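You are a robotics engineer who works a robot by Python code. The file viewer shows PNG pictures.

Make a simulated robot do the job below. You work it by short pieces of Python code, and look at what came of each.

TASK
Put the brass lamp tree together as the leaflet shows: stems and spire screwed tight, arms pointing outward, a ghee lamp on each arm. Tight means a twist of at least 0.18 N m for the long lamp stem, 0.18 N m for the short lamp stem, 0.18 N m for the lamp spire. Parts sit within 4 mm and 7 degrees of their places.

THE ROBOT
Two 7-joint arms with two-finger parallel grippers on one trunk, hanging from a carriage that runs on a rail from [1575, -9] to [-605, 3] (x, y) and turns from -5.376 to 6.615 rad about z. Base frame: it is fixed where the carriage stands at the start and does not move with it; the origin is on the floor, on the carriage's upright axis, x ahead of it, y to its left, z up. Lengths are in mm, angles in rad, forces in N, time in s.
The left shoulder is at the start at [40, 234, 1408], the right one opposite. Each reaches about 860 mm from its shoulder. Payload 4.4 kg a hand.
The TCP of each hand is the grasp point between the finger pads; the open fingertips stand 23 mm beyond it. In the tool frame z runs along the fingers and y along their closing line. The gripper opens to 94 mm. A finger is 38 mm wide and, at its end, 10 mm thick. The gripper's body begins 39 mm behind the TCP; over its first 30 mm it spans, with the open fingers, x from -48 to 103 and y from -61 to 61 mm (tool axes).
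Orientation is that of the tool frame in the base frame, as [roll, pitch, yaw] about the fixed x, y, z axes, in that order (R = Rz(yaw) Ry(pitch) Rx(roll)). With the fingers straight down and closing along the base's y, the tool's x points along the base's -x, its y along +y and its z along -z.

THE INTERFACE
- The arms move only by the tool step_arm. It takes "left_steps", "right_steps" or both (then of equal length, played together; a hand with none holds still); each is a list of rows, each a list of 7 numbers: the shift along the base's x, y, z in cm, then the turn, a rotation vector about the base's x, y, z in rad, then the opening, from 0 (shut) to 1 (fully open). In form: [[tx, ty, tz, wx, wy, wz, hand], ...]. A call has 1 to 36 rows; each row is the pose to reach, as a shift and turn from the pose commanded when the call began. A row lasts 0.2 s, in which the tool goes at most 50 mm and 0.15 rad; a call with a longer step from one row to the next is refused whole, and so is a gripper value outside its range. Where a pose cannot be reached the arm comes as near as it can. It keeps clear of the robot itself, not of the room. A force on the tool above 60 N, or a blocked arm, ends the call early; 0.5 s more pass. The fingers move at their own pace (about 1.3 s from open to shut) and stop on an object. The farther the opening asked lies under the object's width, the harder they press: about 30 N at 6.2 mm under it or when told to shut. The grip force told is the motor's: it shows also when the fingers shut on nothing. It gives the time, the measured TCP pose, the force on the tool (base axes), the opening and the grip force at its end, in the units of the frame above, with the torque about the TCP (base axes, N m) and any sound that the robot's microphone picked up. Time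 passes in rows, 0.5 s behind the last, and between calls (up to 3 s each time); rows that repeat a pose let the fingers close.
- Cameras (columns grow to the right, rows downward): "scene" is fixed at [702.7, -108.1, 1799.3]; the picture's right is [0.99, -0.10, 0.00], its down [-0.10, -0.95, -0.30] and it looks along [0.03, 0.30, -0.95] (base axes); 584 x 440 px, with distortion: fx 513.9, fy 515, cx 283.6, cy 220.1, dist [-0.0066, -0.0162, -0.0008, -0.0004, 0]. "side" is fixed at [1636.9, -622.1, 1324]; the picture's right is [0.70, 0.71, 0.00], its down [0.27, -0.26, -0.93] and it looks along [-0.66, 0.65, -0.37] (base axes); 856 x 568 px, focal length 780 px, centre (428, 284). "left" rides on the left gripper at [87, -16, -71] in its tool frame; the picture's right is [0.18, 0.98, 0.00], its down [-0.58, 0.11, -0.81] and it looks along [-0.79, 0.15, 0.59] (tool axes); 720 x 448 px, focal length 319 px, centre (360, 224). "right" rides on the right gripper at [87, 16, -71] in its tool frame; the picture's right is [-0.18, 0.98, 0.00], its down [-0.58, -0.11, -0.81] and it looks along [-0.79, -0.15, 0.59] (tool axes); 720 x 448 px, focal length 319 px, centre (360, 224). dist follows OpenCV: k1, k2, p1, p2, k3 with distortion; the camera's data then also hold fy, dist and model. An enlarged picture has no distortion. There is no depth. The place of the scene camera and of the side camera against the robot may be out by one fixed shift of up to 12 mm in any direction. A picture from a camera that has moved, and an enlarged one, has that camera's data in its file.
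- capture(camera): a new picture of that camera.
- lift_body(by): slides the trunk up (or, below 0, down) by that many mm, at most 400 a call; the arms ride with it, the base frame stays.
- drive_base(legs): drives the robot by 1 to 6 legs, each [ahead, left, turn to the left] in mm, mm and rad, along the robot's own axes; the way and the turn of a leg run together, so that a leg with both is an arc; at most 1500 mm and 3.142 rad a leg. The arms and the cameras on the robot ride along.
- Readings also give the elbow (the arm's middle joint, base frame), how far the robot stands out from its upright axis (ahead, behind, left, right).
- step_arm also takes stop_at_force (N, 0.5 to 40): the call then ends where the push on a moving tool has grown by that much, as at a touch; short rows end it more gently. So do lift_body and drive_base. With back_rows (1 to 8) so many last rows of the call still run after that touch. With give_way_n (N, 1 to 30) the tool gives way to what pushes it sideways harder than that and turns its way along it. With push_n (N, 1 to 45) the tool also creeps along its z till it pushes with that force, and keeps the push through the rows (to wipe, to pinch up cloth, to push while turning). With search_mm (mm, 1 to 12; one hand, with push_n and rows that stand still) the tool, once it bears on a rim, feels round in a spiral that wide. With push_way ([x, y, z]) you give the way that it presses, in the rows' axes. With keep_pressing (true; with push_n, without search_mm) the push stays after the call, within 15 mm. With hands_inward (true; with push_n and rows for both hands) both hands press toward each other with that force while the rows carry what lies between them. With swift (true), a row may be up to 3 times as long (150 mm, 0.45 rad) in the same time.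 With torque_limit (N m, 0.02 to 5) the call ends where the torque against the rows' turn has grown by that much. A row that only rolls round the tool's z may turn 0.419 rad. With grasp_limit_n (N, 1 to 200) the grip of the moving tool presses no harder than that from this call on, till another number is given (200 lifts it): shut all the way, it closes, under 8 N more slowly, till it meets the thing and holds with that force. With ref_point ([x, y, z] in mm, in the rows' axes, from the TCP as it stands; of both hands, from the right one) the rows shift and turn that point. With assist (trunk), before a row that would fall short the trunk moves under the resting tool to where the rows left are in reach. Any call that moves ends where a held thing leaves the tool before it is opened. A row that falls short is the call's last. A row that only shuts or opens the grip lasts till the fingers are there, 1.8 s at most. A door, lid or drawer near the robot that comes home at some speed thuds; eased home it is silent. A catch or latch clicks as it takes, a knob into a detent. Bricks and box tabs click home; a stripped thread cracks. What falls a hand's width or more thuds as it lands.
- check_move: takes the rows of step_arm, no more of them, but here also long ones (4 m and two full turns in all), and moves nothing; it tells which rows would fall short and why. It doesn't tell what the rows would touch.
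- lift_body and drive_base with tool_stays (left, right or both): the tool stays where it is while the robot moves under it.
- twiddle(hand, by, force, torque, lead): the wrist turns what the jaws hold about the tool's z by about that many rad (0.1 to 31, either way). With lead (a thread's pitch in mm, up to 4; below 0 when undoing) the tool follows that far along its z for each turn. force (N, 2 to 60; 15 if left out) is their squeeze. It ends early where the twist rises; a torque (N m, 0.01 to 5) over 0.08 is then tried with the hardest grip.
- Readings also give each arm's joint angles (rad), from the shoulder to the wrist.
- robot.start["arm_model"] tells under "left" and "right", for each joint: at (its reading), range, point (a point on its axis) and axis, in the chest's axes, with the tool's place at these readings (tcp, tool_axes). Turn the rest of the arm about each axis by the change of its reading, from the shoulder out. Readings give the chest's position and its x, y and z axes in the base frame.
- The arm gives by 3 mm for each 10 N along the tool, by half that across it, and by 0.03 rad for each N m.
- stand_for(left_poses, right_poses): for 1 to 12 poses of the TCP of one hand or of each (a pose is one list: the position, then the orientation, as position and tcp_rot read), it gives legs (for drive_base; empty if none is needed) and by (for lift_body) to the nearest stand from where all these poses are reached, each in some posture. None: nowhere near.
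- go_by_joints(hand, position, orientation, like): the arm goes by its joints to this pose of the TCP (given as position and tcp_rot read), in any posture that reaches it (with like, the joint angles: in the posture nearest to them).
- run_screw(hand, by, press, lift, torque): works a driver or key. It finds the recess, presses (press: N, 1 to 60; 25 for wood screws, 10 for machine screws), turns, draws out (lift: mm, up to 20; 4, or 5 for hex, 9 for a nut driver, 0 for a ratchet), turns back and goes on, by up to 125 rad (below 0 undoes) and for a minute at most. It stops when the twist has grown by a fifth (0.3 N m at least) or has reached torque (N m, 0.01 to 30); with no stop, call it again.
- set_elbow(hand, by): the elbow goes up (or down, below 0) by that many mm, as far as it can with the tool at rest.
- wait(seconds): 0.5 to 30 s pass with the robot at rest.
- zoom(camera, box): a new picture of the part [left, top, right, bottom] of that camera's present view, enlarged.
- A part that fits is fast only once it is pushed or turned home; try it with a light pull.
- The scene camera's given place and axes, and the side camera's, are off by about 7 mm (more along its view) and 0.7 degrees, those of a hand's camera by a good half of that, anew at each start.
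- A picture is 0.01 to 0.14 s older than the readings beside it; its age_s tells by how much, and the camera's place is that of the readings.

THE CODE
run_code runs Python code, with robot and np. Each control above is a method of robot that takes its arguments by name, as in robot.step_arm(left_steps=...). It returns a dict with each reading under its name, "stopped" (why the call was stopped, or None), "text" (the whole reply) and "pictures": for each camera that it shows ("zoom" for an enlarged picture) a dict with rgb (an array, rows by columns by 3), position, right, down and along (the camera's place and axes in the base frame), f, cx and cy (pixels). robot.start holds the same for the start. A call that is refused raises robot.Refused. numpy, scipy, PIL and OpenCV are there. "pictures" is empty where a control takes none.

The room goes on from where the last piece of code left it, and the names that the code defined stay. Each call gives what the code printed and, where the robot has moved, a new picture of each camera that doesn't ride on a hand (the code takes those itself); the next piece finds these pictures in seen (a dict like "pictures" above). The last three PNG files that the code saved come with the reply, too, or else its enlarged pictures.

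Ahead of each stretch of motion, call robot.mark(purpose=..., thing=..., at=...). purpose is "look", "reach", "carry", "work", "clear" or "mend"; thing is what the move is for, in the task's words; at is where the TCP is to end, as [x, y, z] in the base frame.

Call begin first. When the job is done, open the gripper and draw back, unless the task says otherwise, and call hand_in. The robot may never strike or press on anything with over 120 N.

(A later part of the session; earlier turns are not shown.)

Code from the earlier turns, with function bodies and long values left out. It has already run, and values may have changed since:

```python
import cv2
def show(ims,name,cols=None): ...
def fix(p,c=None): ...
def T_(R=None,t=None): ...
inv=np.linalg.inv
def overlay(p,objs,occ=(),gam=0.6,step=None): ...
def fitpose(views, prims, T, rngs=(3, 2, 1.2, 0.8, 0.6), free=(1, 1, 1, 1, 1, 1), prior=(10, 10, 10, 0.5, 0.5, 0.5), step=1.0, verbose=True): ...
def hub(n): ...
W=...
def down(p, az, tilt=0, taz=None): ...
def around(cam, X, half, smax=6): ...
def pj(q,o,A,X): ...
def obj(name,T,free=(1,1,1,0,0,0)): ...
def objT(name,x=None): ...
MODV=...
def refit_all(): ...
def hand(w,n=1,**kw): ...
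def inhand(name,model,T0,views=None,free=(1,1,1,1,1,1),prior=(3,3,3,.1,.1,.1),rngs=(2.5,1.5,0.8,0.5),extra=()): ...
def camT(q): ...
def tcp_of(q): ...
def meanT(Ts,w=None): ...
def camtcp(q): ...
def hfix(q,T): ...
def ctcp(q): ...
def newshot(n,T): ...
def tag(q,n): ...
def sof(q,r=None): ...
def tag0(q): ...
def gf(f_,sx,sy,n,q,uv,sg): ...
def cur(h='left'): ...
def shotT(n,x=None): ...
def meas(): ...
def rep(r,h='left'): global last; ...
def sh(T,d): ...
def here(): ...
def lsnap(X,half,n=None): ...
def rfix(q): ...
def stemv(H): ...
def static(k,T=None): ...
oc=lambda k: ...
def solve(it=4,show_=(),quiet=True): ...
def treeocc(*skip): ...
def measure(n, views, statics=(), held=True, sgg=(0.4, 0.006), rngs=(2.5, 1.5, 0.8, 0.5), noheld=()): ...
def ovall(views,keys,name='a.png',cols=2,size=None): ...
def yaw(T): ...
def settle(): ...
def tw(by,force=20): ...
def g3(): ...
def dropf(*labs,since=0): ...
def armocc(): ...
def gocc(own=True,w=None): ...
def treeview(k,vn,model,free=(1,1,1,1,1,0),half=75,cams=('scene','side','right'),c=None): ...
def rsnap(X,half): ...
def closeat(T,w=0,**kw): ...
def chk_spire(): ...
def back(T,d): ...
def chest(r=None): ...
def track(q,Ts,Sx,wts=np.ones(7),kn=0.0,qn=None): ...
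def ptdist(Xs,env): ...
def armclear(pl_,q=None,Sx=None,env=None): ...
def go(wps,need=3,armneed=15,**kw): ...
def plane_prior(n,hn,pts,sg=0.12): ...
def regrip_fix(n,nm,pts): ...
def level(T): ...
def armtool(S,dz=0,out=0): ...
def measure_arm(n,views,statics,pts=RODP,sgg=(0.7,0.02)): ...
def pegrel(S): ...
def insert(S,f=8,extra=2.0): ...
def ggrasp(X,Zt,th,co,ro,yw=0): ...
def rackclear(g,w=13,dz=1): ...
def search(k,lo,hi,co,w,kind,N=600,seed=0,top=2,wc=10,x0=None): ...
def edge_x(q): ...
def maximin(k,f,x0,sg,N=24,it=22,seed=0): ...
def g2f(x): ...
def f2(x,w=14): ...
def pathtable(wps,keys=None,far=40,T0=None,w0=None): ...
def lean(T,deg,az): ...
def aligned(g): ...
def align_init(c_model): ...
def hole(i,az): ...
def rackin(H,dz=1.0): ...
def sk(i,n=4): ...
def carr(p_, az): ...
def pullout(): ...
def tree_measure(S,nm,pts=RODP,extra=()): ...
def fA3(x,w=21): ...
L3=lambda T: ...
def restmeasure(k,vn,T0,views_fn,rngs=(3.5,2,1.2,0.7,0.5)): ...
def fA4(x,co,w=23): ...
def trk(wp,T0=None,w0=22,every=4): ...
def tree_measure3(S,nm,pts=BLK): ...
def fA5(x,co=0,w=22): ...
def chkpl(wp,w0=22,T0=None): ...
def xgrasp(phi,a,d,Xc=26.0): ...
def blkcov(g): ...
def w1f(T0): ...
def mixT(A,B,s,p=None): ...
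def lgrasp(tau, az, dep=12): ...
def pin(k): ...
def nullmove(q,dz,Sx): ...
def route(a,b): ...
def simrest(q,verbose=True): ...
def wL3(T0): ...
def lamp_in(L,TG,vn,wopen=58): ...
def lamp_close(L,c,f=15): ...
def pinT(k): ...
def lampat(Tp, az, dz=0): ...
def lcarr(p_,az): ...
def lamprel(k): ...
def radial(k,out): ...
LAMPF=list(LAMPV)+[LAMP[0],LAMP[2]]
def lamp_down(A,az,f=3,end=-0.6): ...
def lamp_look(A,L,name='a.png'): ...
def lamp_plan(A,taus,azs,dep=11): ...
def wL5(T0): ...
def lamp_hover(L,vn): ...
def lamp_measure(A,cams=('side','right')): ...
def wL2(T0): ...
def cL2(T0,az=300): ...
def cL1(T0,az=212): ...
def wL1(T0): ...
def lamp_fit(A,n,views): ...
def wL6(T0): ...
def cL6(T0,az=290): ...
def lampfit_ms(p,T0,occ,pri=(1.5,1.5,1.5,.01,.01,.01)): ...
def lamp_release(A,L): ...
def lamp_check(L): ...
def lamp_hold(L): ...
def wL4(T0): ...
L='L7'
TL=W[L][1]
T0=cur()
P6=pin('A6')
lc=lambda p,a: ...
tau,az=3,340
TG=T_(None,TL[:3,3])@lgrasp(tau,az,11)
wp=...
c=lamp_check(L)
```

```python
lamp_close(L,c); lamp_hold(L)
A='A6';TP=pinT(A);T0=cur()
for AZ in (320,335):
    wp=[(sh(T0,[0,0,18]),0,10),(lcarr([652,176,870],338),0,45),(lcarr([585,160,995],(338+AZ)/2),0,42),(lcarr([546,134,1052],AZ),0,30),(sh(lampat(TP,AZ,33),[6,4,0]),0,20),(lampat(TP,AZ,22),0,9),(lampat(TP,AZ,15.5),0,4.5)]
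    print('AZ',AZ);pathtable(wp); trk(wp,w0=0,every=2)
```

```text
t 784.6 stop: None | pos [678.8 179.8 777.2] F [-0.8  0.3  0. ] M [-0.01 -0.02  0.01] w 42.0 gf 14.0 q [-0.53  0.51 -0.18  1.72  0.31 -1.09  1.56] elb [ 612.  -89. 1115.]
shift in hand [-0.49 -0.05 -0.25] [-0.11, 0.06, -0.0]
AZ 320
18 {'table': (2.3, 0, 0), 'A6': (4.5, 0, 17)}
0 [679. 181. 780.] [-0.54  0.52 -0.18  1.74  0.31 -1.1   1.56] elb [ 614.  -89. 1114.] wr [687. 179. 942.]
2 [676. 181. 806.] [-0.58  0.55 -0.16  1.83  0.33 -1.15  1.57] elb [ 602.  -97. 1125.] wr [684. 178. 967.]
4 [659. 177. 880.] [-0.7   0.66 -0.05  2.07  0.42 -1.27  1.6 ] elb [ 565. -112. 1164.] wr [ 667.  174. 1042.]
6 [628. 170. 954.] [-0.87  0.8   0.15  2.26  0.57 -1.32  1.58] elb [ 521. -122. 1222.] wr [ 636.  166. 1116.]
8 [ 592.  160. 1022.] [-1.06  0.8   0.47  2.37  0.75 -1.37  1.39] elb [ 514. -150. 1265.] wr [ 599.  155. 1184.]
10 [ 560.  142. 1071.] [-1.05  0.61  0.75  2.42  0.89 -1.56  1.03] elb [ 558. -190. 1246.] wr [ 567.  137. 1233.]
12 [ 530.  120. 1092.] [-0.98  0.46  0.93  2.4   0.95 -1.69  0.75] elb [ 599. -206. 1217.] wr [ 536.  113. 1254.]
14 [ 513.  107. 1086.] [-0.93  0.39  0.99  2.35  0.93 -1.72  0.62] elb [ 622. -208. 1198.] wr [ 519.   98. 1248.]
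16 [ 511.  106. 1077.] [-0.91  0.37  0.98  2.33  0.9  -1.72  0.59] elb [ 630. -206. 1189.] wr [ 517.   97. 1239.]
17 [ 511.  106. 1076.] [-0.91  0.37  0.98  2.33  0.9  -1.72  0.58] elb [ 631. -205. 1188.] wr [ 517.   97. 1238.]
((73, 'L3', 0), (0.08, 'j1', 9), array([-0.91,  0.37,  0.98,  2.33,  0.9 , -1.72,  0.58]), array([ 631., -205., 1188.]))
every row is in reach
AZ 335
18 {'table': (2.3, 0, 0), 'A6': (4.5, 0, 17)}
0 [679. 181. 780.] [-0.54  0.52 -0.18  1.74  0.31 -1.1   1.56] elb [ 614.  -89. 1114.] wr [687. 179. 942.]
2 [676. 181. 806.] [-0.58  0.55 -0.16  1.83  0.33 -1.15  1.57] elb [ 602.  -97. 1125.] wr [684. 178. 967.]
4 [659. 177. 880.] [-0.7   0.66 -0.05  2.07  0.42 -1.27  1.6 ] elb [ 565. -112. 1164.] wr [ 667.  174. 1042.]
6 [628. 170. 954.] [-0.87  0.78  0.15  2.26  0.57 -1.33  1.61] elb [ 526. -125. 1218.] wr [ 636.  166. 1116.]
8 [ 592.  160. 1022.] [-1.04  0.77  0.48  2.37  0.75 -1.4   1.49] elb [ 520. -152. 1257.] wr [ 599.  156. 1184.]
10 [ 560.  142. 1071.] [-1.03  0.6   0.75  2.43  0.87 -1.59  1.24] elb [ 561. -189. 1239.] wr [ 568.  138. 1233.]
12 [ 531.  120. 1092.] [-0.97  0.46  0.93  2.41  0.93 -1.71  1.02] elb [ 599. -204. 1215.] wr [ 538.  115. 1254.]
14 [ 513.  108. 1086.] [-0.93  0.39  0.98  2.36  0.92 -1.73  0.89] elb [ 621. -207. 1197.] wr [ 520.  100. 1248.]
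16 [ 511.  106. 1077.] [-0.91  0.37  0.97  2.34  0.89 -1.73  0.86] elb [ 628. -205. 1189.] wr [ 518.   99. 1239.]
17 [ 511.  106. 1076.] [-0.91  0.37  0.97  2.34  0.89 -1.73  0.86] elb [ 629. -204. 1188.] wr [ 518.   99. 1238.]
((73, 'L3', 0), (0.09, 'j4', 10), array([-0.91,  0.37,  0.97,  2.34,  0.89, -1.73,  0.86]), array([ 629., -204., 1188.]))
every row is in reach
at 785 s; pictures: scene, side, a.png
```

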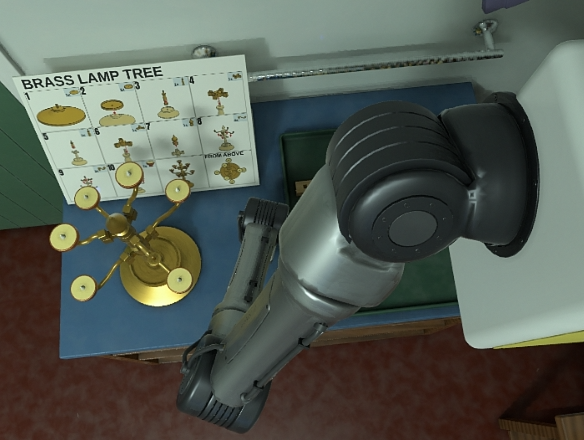

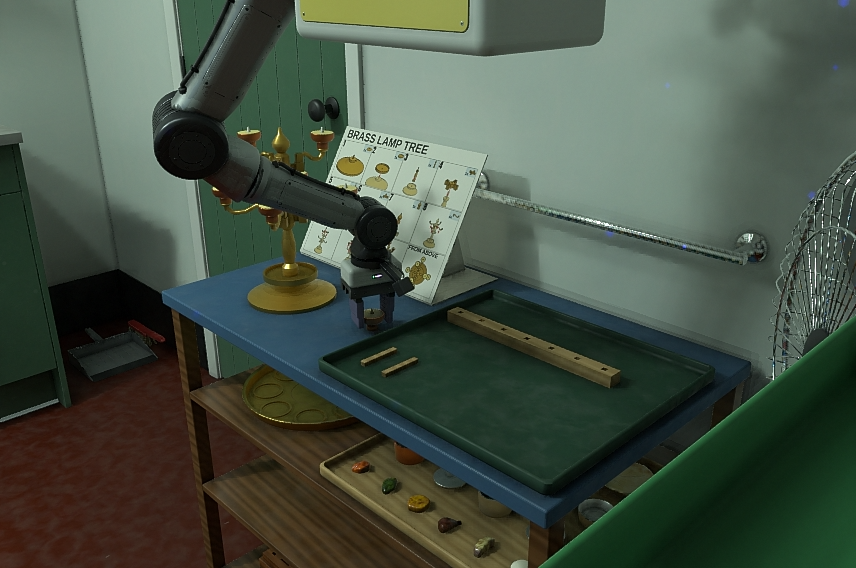

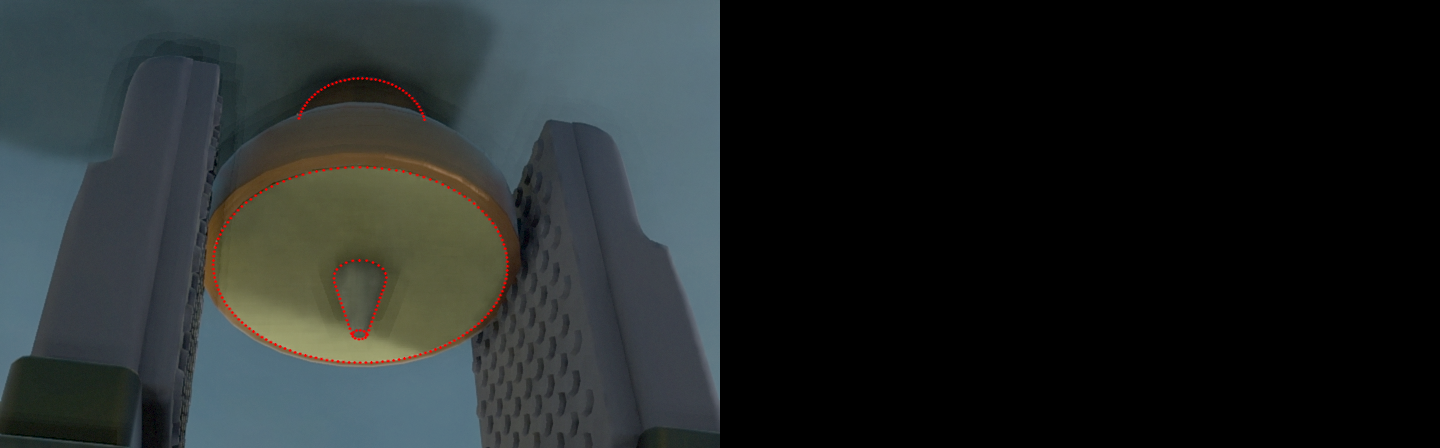

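```python
AZ=333
wp=[(sh(T0,[0,0,18]),0,10),(lcarr([652,176,870],338),0,45),(lcarr([585,160,995],(338+AZ)/2),0,40),(lcarr([546,134,1053],AZ),0,28),(sh(lampat(TP,AZ,34),[6,4,0]),0,18),(lampat(TP,AZ,22),0,9),(lampat(TP,AZ,15.5),0,4.5)]
robot.mark(purpose='carry',thing='seventh ghee lamp onto the last upper arm',at=L3(lampat(TP,AZ,0)))
r=go(wp,armneed=50)
n,views=lamp_measure(A,cams=('side','right')); lamp_fit(A,n,views)
```

```text
arm (73, 'L3', 0) (0.09, 'j4', 10) [-0.91  0.37  0.97  2.34  0.89 -1.73  0.82] [ 630. -204. 1188.]
rows 18 clear grip (15.5, 'table', 3, 0) held (4.5, 'A6', 0, 17)
t 788.5 stop: None | pos [ 511.5  106.2 1075.6] F [-0.7 -0.5  0.1] M [ 0.03  0.01 -0.05] w 42.0 gf 13.7 q [-0.94  0.4   0.95  2.33  0.9  -1.69  0.85] elb [ 621. -208. 1204.]
   off [-0.37  0.08 -0.78] [-0.17 -0.11 -0.08]
bad [('A6Fright', 3.8)]
left [-1.52  4.78 -4.5 ] [-0.04 -0.35  0.03] sd [0.07 0.09 0.08] [0.03 0.03 0.02]
oL7l80 ([511.04, 107.34, 1038.1], [0.91, -0.02, -7.1]) [0.25 0.2  0.16]
l80 [ 0.5  -0.1  -0.02] [0.23 0.17 0.22]
lamp foot in pin frame [ 0.63  0.18 15.18] tilt [0.15 0.38]
at 789 s; pictures: scene, side, a.png
```

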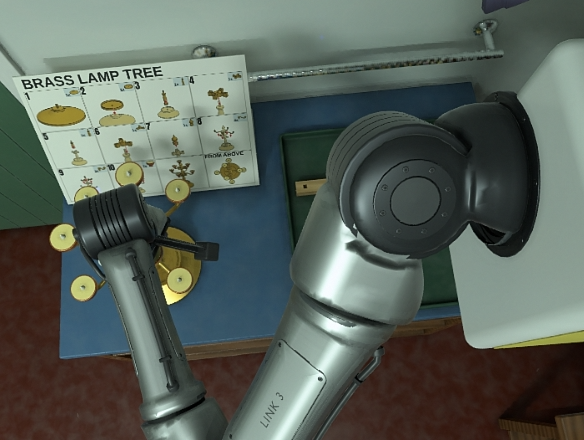

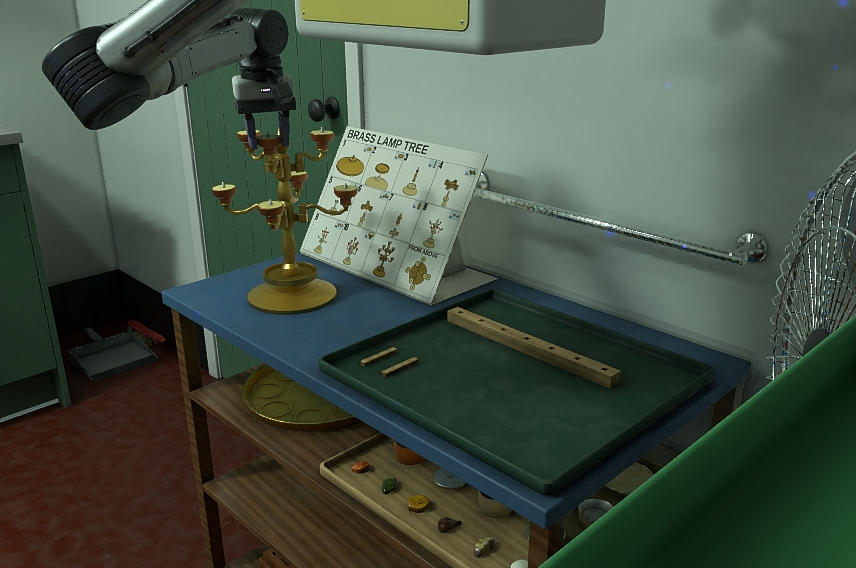

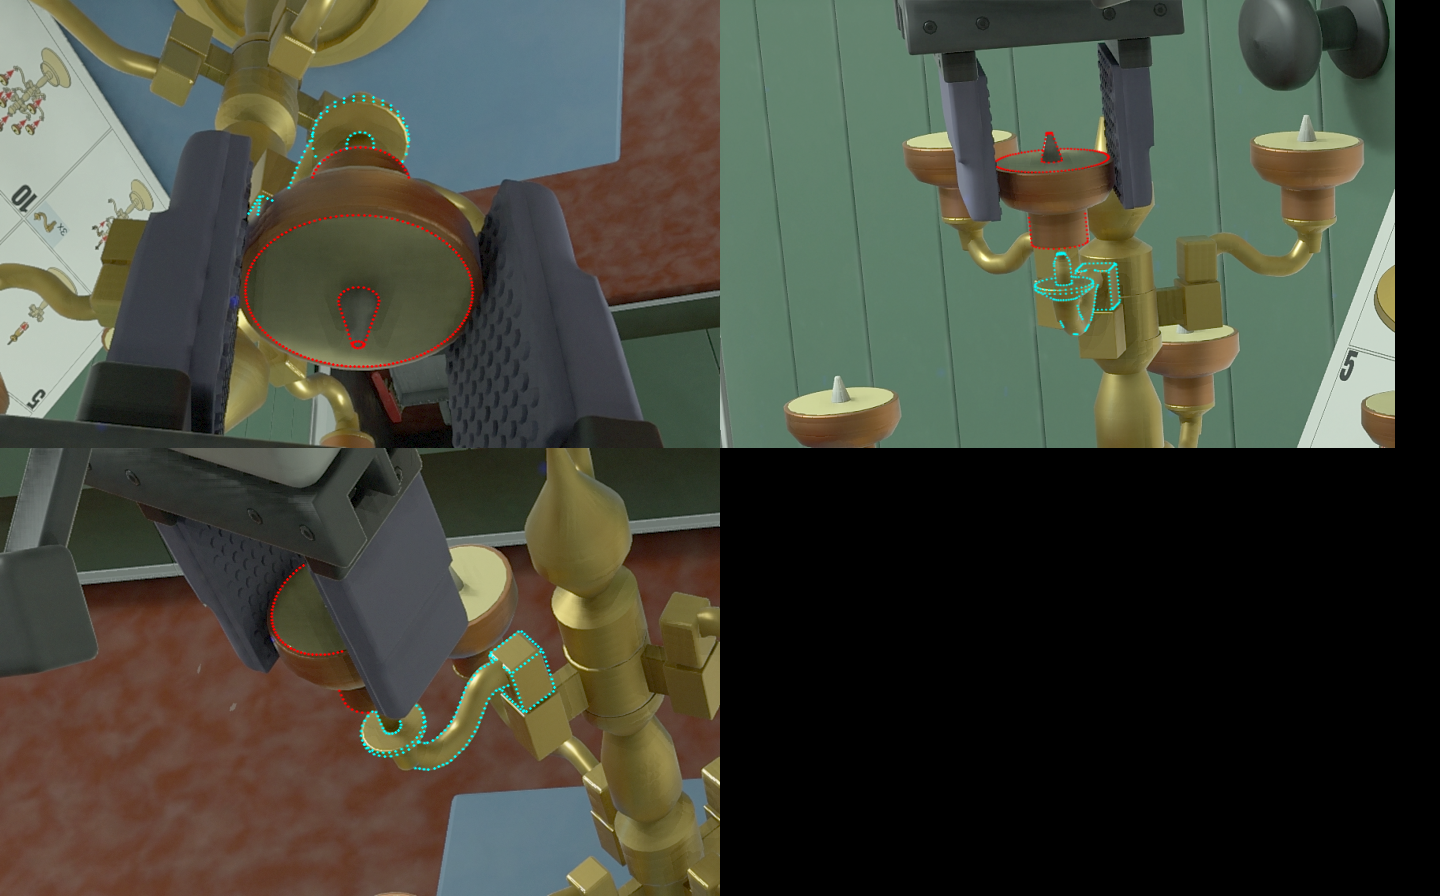

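```python
r=lamp_down(A,AZ); lamp_look(A,L)
```

```text
arm (157, 'A6', 11) (0.18, 'j4', 0) [-0.9   0.36  0.93  2.3   0.86 -1.69  0.8 ] [ 634. -204. 1186.]
rows 11 clear grip (99,) held (99,)
t 791.3 stop: stopped in row 11 (left hand): the force on the tool changed by as much as was asked; the commanded pose now lies on the row's line, as far along as the tool got | pos [ 509.9  106.5 1062.1] F [ 0.2 -0.9  0.6] M [-0.01 -0.03  0.  ] w 42.0 gf 14.2 q [-0.93  0.39  0.92  2.3   0.89 -1.65  0.83] elb [ 623. -208. 1196.]
   >> stopped in row 11 (left hand): the force on the tool changed by as much as was asked; the commanded pose now lies on the row's line, as far along as the tool got
   off [-0.21 -0.33  1.65] [ 0.2  -0.23 -0.08]
   estimate reset
lamp foot in pin frame [ 0.1  -0.14  1.06] tilt [-0.01 -0.3 ]
at 792 s; pictures: scene, side, a.png
```

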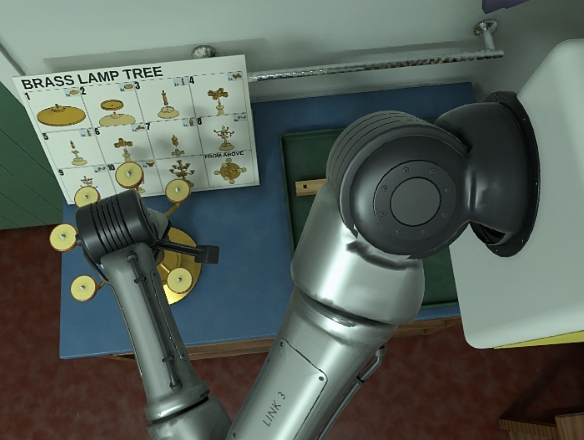

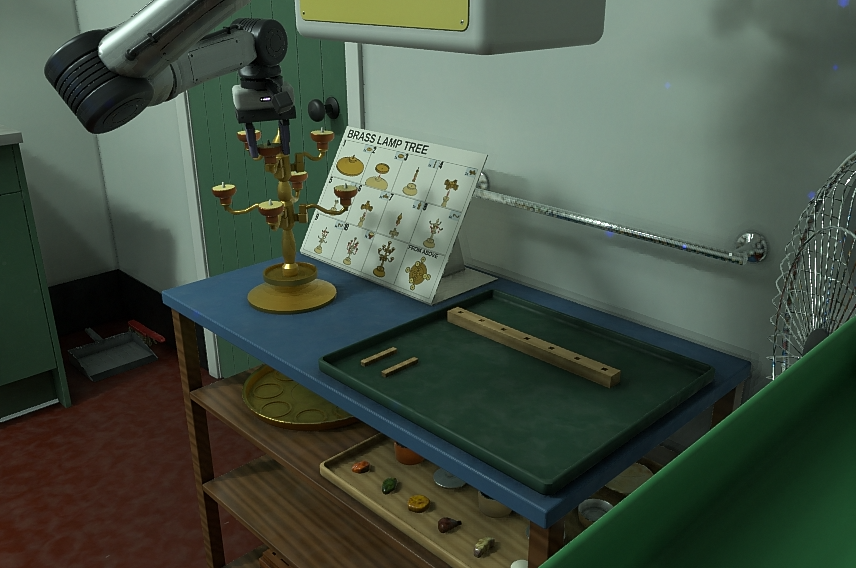

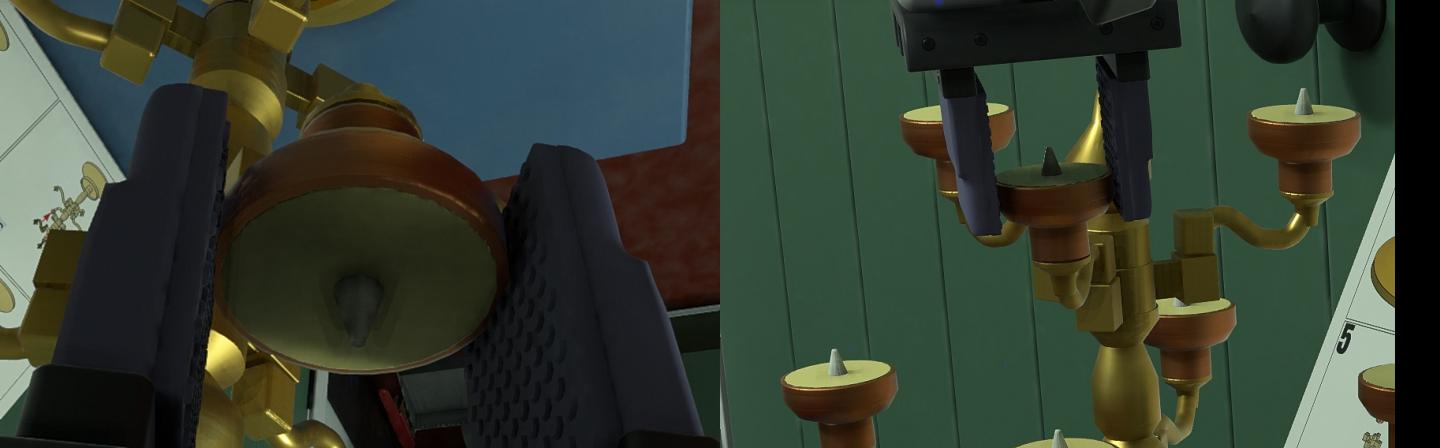

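```python
lamp_release(A,L)
T0=cur()
wp=[(back(T0,20),58,12),(back(T0,44),58,18),(down([556,135,1100],335,3),58,28),(down([612,175,1040],338,3),62,40),(down([690,225,960],340,3),70,45),(down([735,245,925],340,3),76,30)]
pathtable(wp); trk(wp,every=2)
```

```text
t 792.3 stop: None | pos [ 509.9  106.5 1062.1] F [ 0.4 -0.6 -0.5] M [0.   0.01 0.02] w 56.1 gf 0.1 q [-0.93  0.39  0.92  2.3   0.89 -1.65  0.83] elb [ 623. -208. 1196.]
released: foot in pin frame [0.06 0.06 0.71] tilt 2.4
14 {'L7': (5.5, 3, 0), 'A6': (18.9, 0, 0)}
0 [ 511.  106. 1064.] [-0.92  0.38  0.94  2.3   0.89 -1.67  0.82] elb [ 629. -207. 1194.] wr [ 516.   98. 1226.]
2 [ 511.  106. 1078.] [-0.91  0.37  0.97  2.33  0.91 -1.72  0.82] elb [ 629. -206. 1192.] wr [ 516.   97. 1240.]
4 [ 519.  109. 1101.] [-0.91  0.39  1.01  2.38  0.95 -1.78  0.87] elb [ 622. -203. 1195.] wr [ 524.  101. 1262.]
6 [ 559.  137. 1092.] [-0.88  0.46  0.85  2.46  0.86 -1.8   1.09] elb [ 604. -186. 1191.] wr [ 566.  133. 1254.]
8 [ 608.  172. 1045.] [-0.77  0.47  0.55  2.44  0.66 -1.77  1.26] elb [ 606. -155. 1162.] wr [ 615.  168. 1207.]
10 [663. 208. 988.] [-0.62  0.42  0.25  2.34  0.44 -1.74  1.36] elb [ 633. -119. 1120.] wr [ 671.  205. 1150.]
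12 [713. 235. 942.] [-0.5   0.35  0.06  2.22  0.28 -1.7   1.42] elb [ 665.  -90. 1090.] wr [ 721.  232. 1104.]
14 [735. 245. 925.] [-0.46  0.31 -0.01  2.17  0.23 -1.68  1.44] elb [ 680.  -79. 1080.] wr [ 743.  242. 1087.]
14 [735. 245. 925.] [-0.46  0.31 -0.01  2.17  0.23 -1.68  1.44] elb [ 680.  -79. 1080.] wr [ 743.  242. 1087.]
((109, 'L7', 10), (0.05, 'j4', 7), array([-0.46,  0.31, -0.01,  2.17,  0.23, -1.68,  1.44]), array([ 680.,  -79., 1080.]))
every row is in reach
at 793 s; pictures: scene, side, b.png
```

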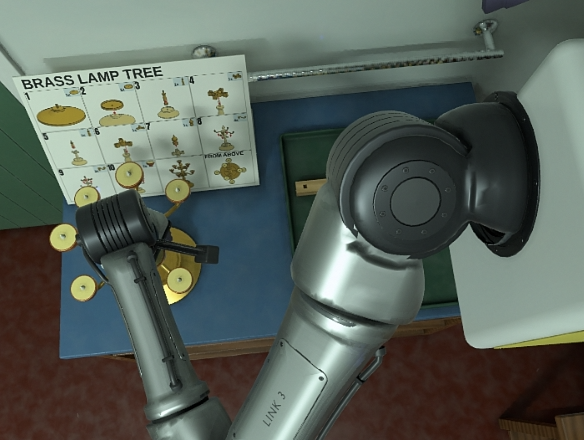

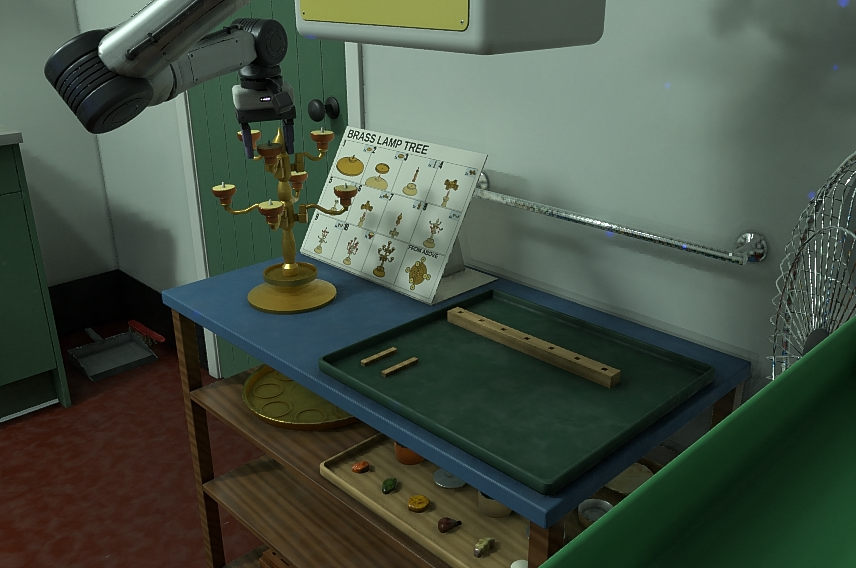

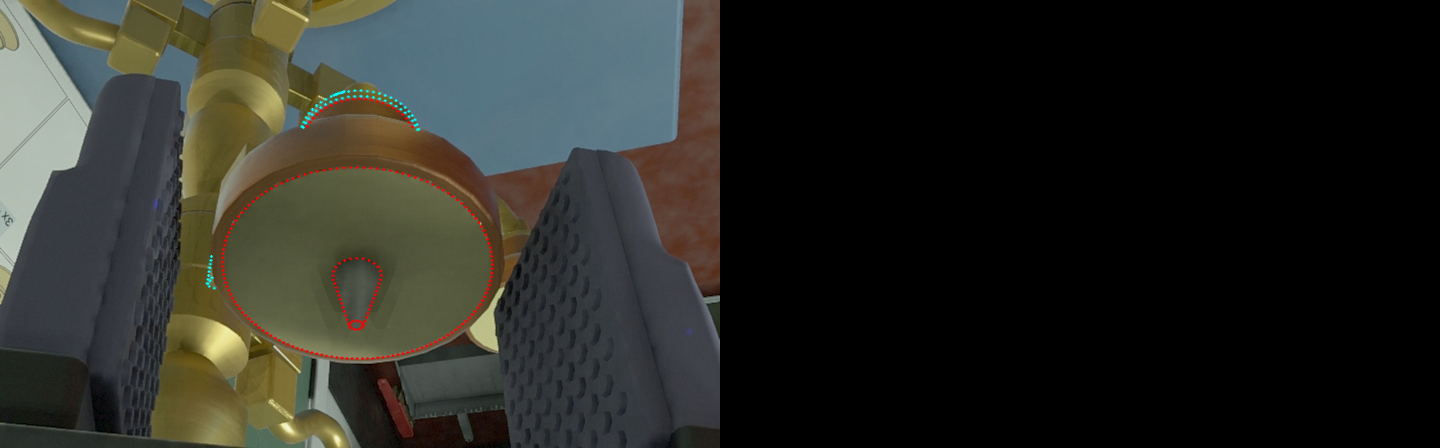

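```python
wp=[(back(T0,20),58,12),(back(T0,44),58,18),(down([552,142,1099],335,2),58,28),(down([606,190,1045],338,2),62,40),(down([690,235,975],342,3),70,45),(down([735,245,950],345,6),76,30)]
robot.mark(purpose='clear',thing='finished brass lamp tree',at=[735,245,950])
r=go(wp,armneed=50,need=4)
from PIL import Image
a=robot.capture(camera='left')['pictures']['left']['rgb'];b=robot.capture(camera='right')['pictures']['right']['rgb']
Image.fromarray(np.hstack([a,b])).save('a.png')
```

```text
arm (103, 'L7', 9) (0.08, 'j4', 6) [-0.45  0.36 -0.04  2.24  0.2  -1.75  1.59] [ 664.  -73. 1084.]
rows 14 clear grip (5.5, 'L7', 3, 0) held (99,)
t 795.8 stop: None | pos [735.5 246.2 949. ] F [-0.1  0.6 -0.3] M [0.01 0.01 0.02] w 76.2 gf 0.1 q [-0.44  0.34 -0.04  2.24  0.18 -1.76  1.57] elb [ 671.  -73. 1078.]
   off [ 0.81  0.99 -0.29] [-0.1   0.31  0.24]
at 796 s; pictures: scene, side, a.png
```

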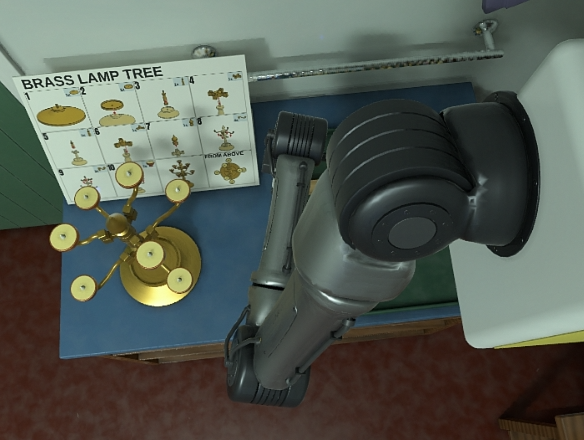

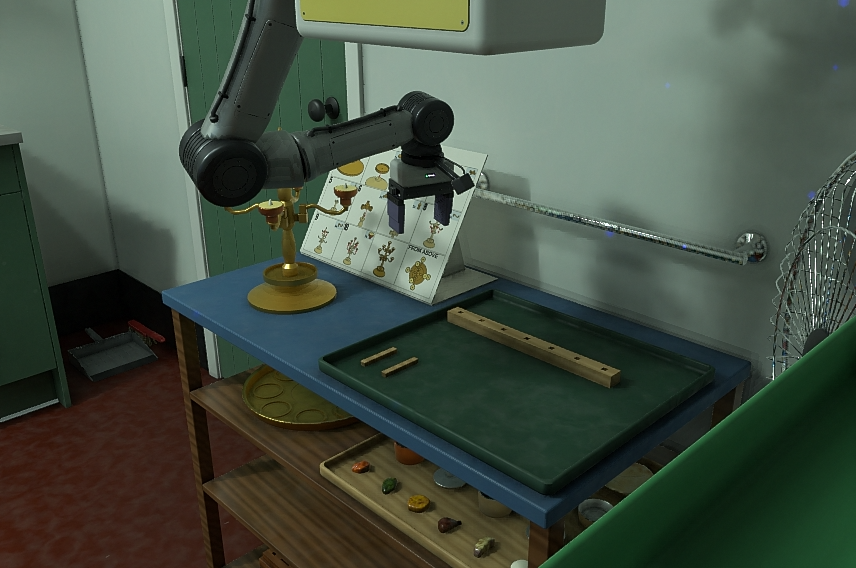

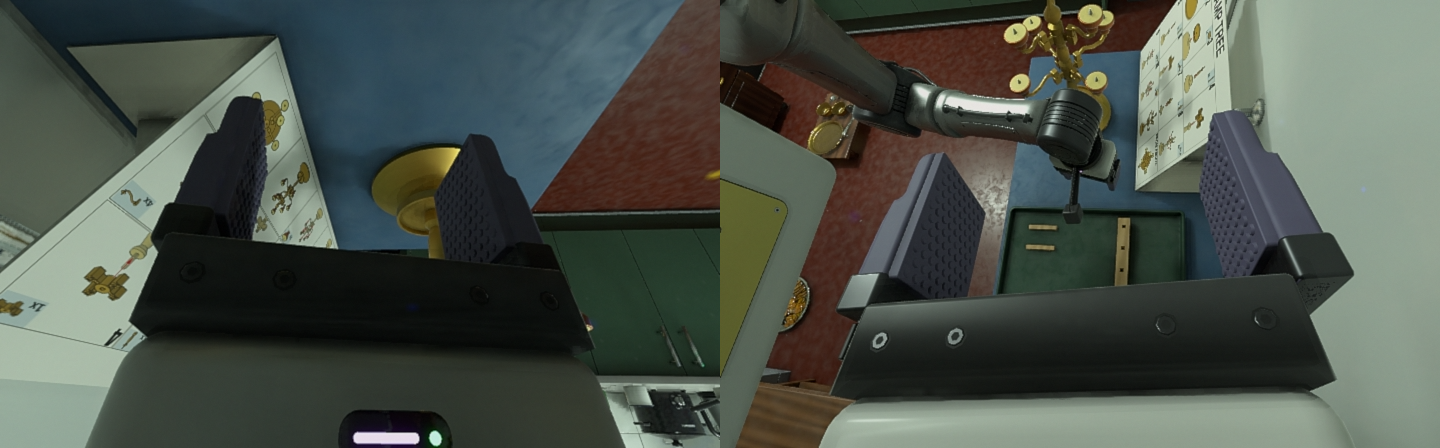

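```python
z=lambda cam,b:robot.zoom(camera=cam,box=b)['pictures']['zoom']['rgb']
a=z('right',[260,0,420,100]);b=z('scene',[35,150,240,305])
show([a,cv2.resize(b,None,fx=448/b.shape[0],fy=448/b.shape[0])],'a.png',2)
c1=z('side',[355,212,455,300]);c2=z('scene',[150,95,260,195])
show([c1,cv2.resize(c2,None,fx=c1.shape[0]/c2.shape[0],fy=c1.shape[0]/c2.shape[0])],'b.png',2)
PAIR={'L1':'A1','L2':'A2','L3':'A4','L4':'A5','L5':'A3','L6':'A7','L7':'A6'}
ims=[]
for l,a_ in PAIR.items():
    X=[pin(a_)+[0,0,-8],pin(a_)+[0,0,38]]
    q=rsnap(X,25);qs=around('scene',X,25)
    Tp=pinT(a_)
    T=fitpose([(rfix(q),treeocc(l,a_)),(fix(qs),treeocc(l,a_))],LAMPF,Tp,free=(1,1,1,1,1,0),prior=(2,2,2,.06,.06,.06),rngs=(2,1.2,0.8),verbose=False)
    D=inv(Tp)@T;print(l,a_,'foot off pin',D[:3,3].round(1),'tilt to pin',round(np.degrees(np.arccos(min(1,D[2,2]))),1),'tilt to vertical',round(np.degrees(np.arccos(min(1,T[2,2]))),1))
    im=overlay(rfix(q),[(LAMPF,Tp),(MODV[a_],W[a_][1])],[v for k,v in W.items() if k not in (l,a_)])
    ims.append(cv2.resize(im,(540,336),interpolation=cv2.INTER_AREA))
show(ims,'c.png',3)
```

```text
L1 A1 foot off pin [-0.4  0.1  0.2] tilt to pin 0.2 tilt to vertical 1.7
L2 A2 foot off pin [-0.5  0.1  0.4] tilt to pin 1.4 tilt to vertical 2.3
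L3 A4 foot off pin [-0.7 -0.2  0.3] tilt to pin 1.9 tilt to vertical 2.8
L4 A5 foot off pin [-0.8  0.4  0.5] tilt to pin 1.7 tilt to vertical 2.1
L5 A3 foot off pin [-1.1  0.1  0.3] tilt to pin 2.8 tilt to vertical 2.8
L6 A7 foot off pin [-1.   1.   0.8] tilt to pin 1.5 tilt to vertical 2.3
L7 A6 foot off pin [-0.2  0.1  0.5] tilt to pin 2.4 tilt to vertical 2.6
at 796 s; pictures: a.png, b.png, c.png
```

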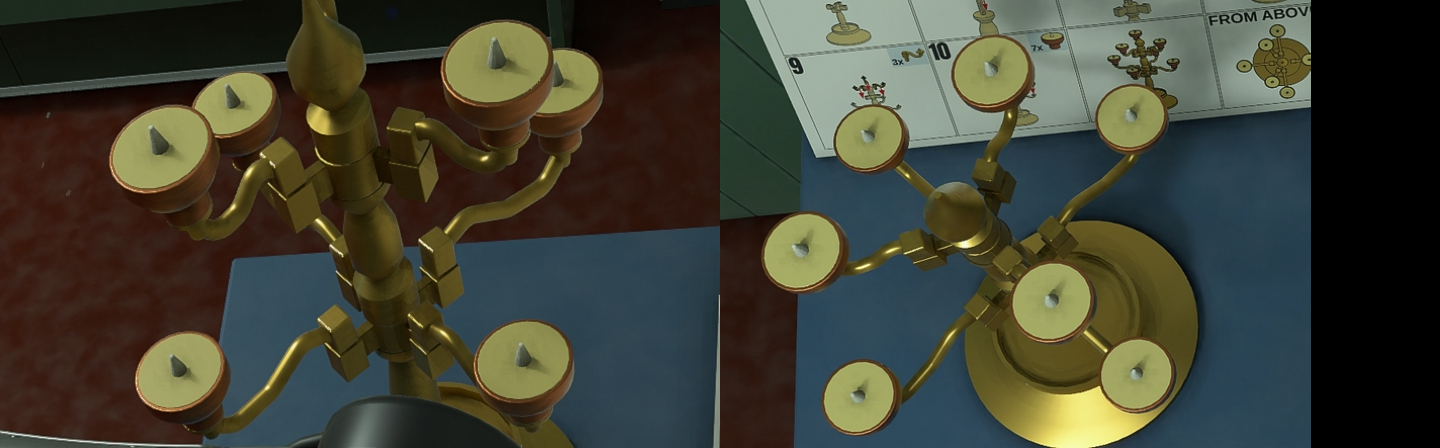

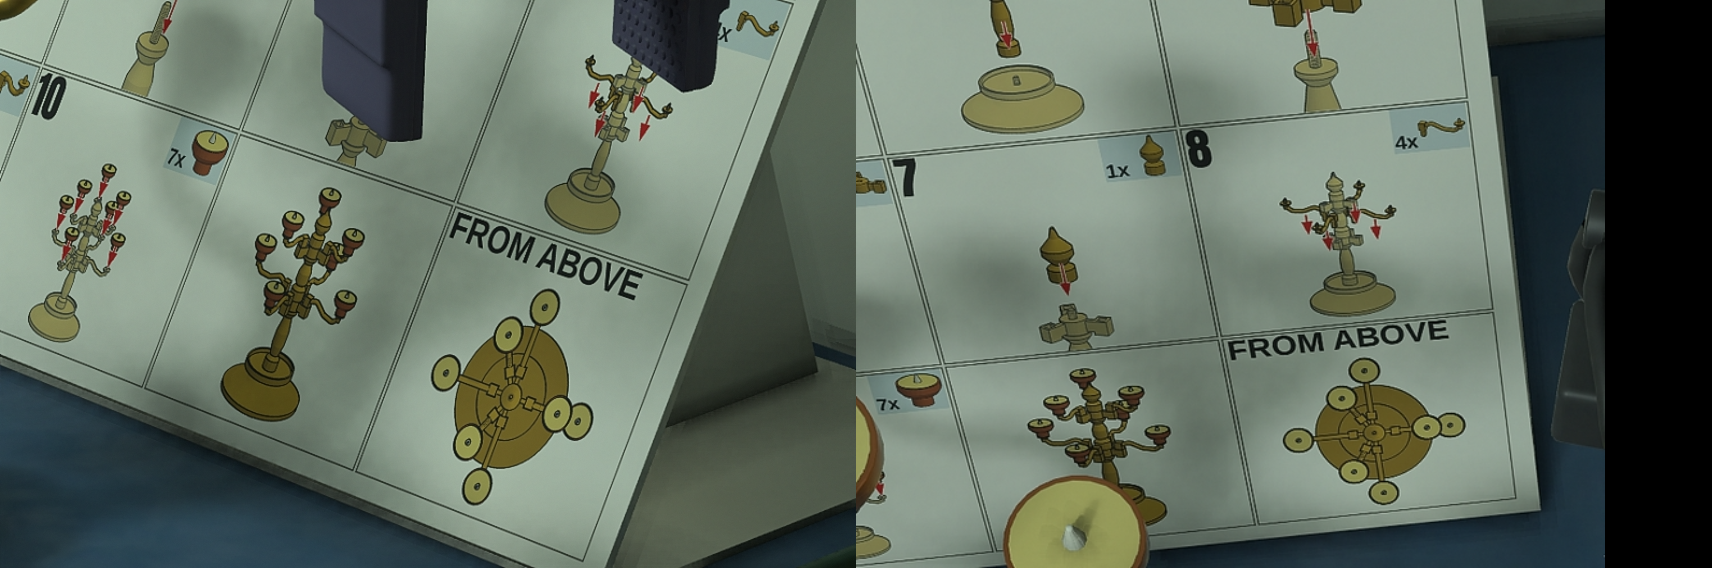

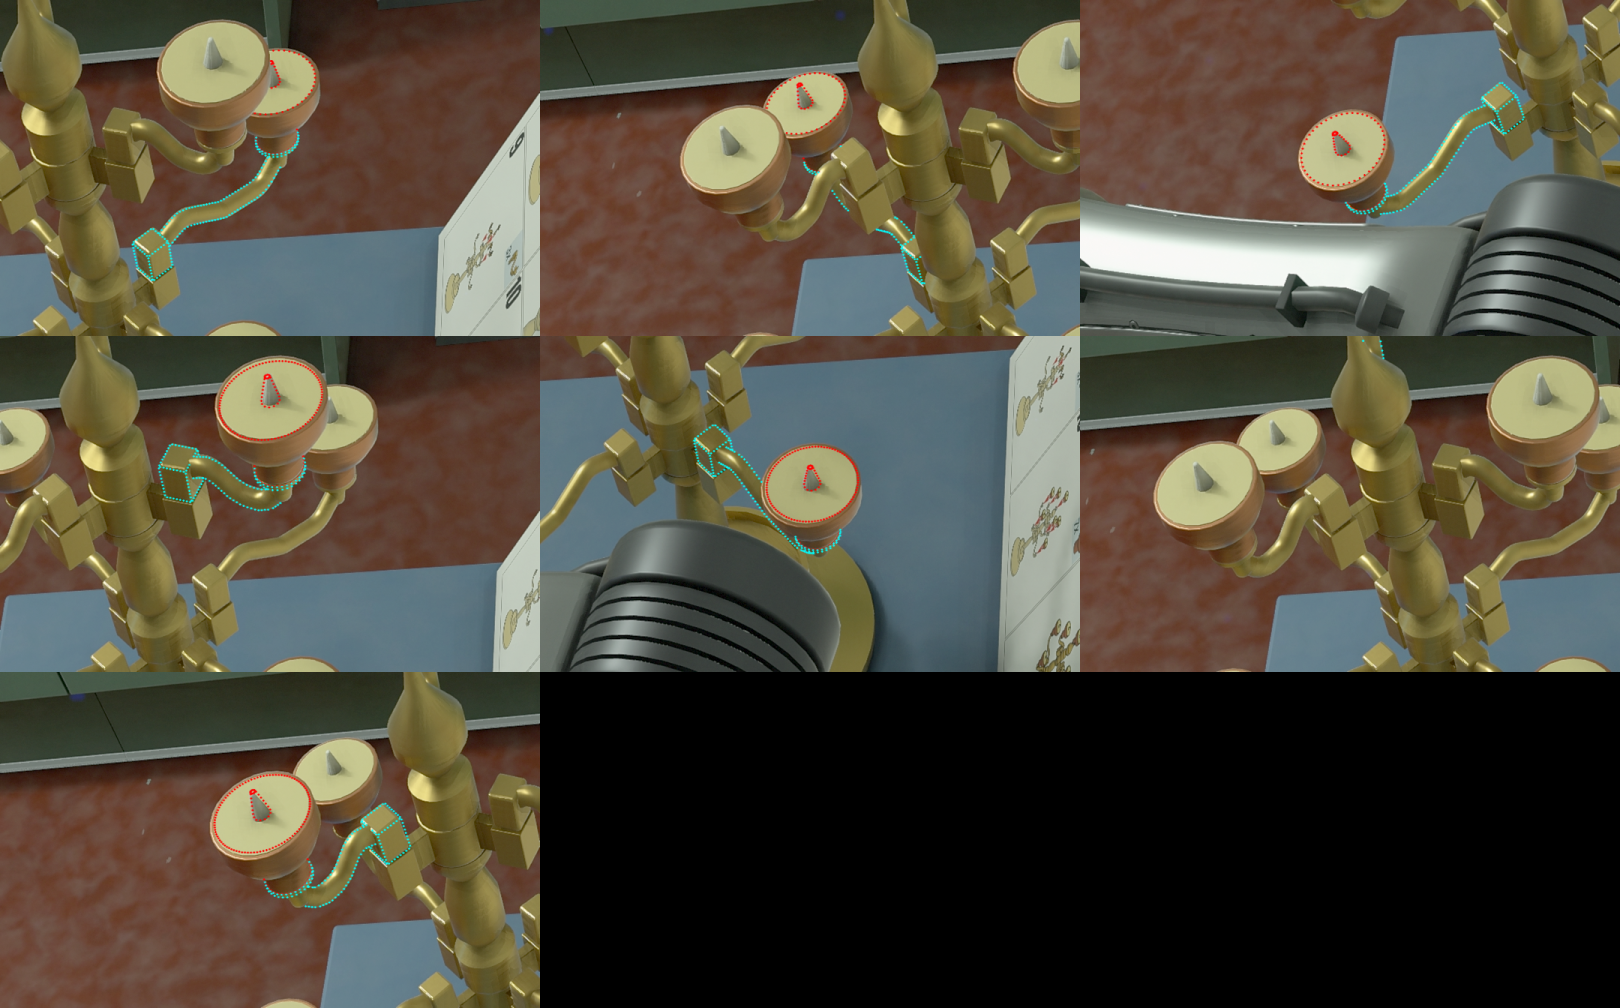

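```python
s0=robot.start['pictures']
n1=robot.capture(camera='side')['pictures']['side']['rgb'];n2=robot.capture(camera='scene')['pictures']['scene']['rgb']
Image.fromarray(np.hstack([s0['side']['rgb'],n1])).save('a.png')
Image.fromarray(np.hstack([s0['scene']['rgb'],n2])).save('b.png')
```

```text
at 796 s; pictures: a.png, b.png
```

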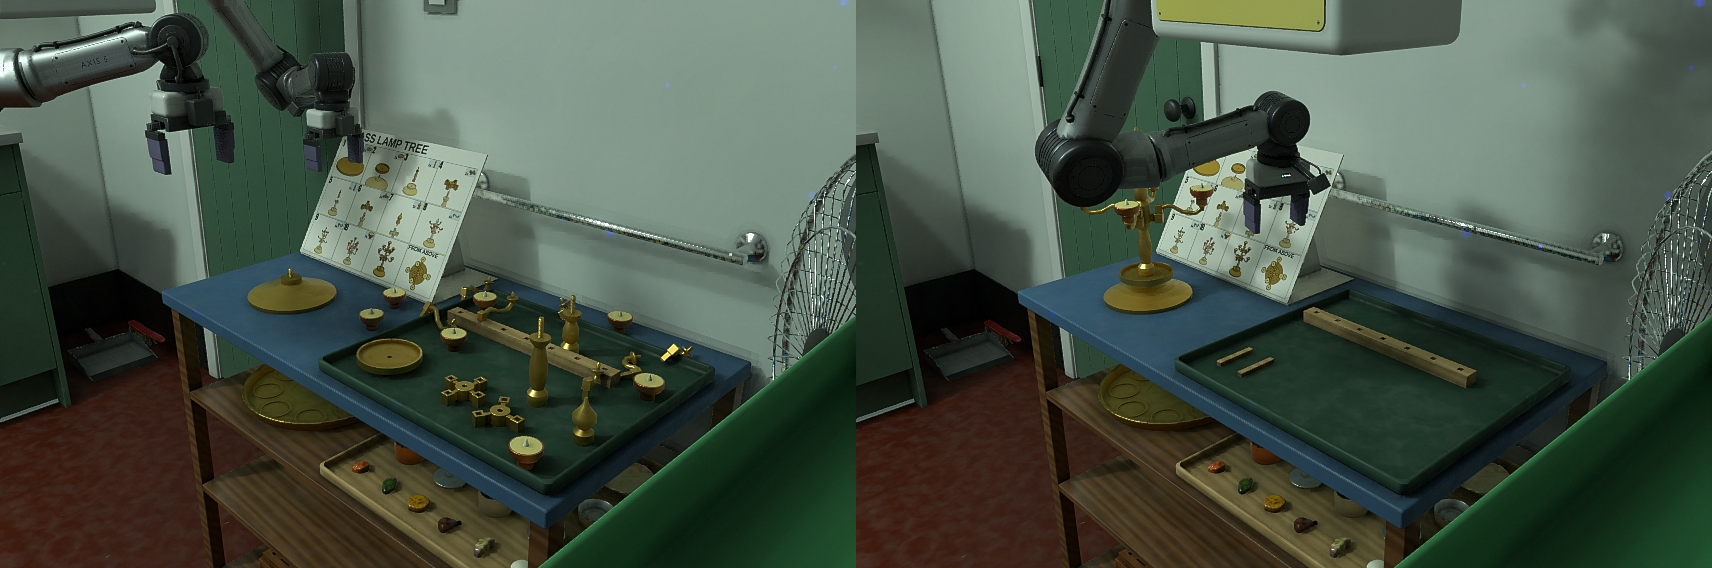

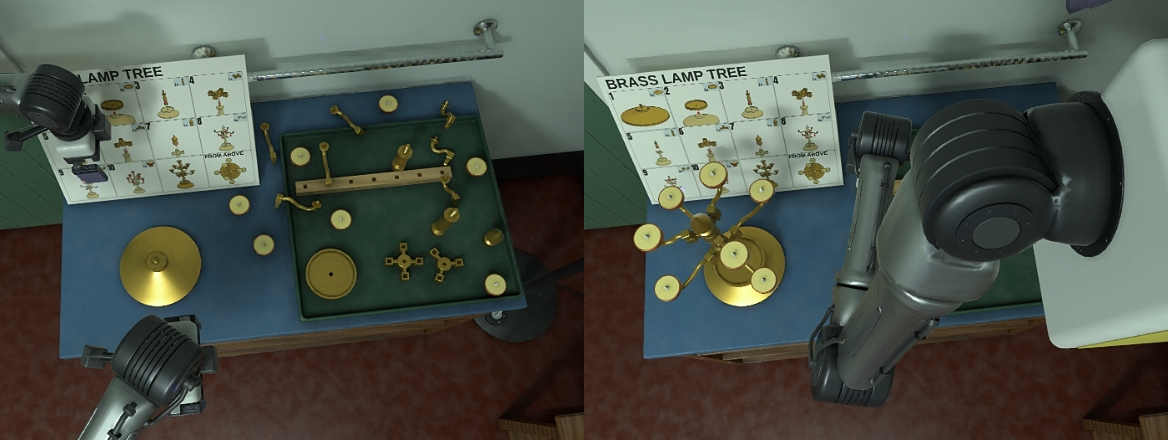

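Request:
hand_in()

```text
Handed in.
```

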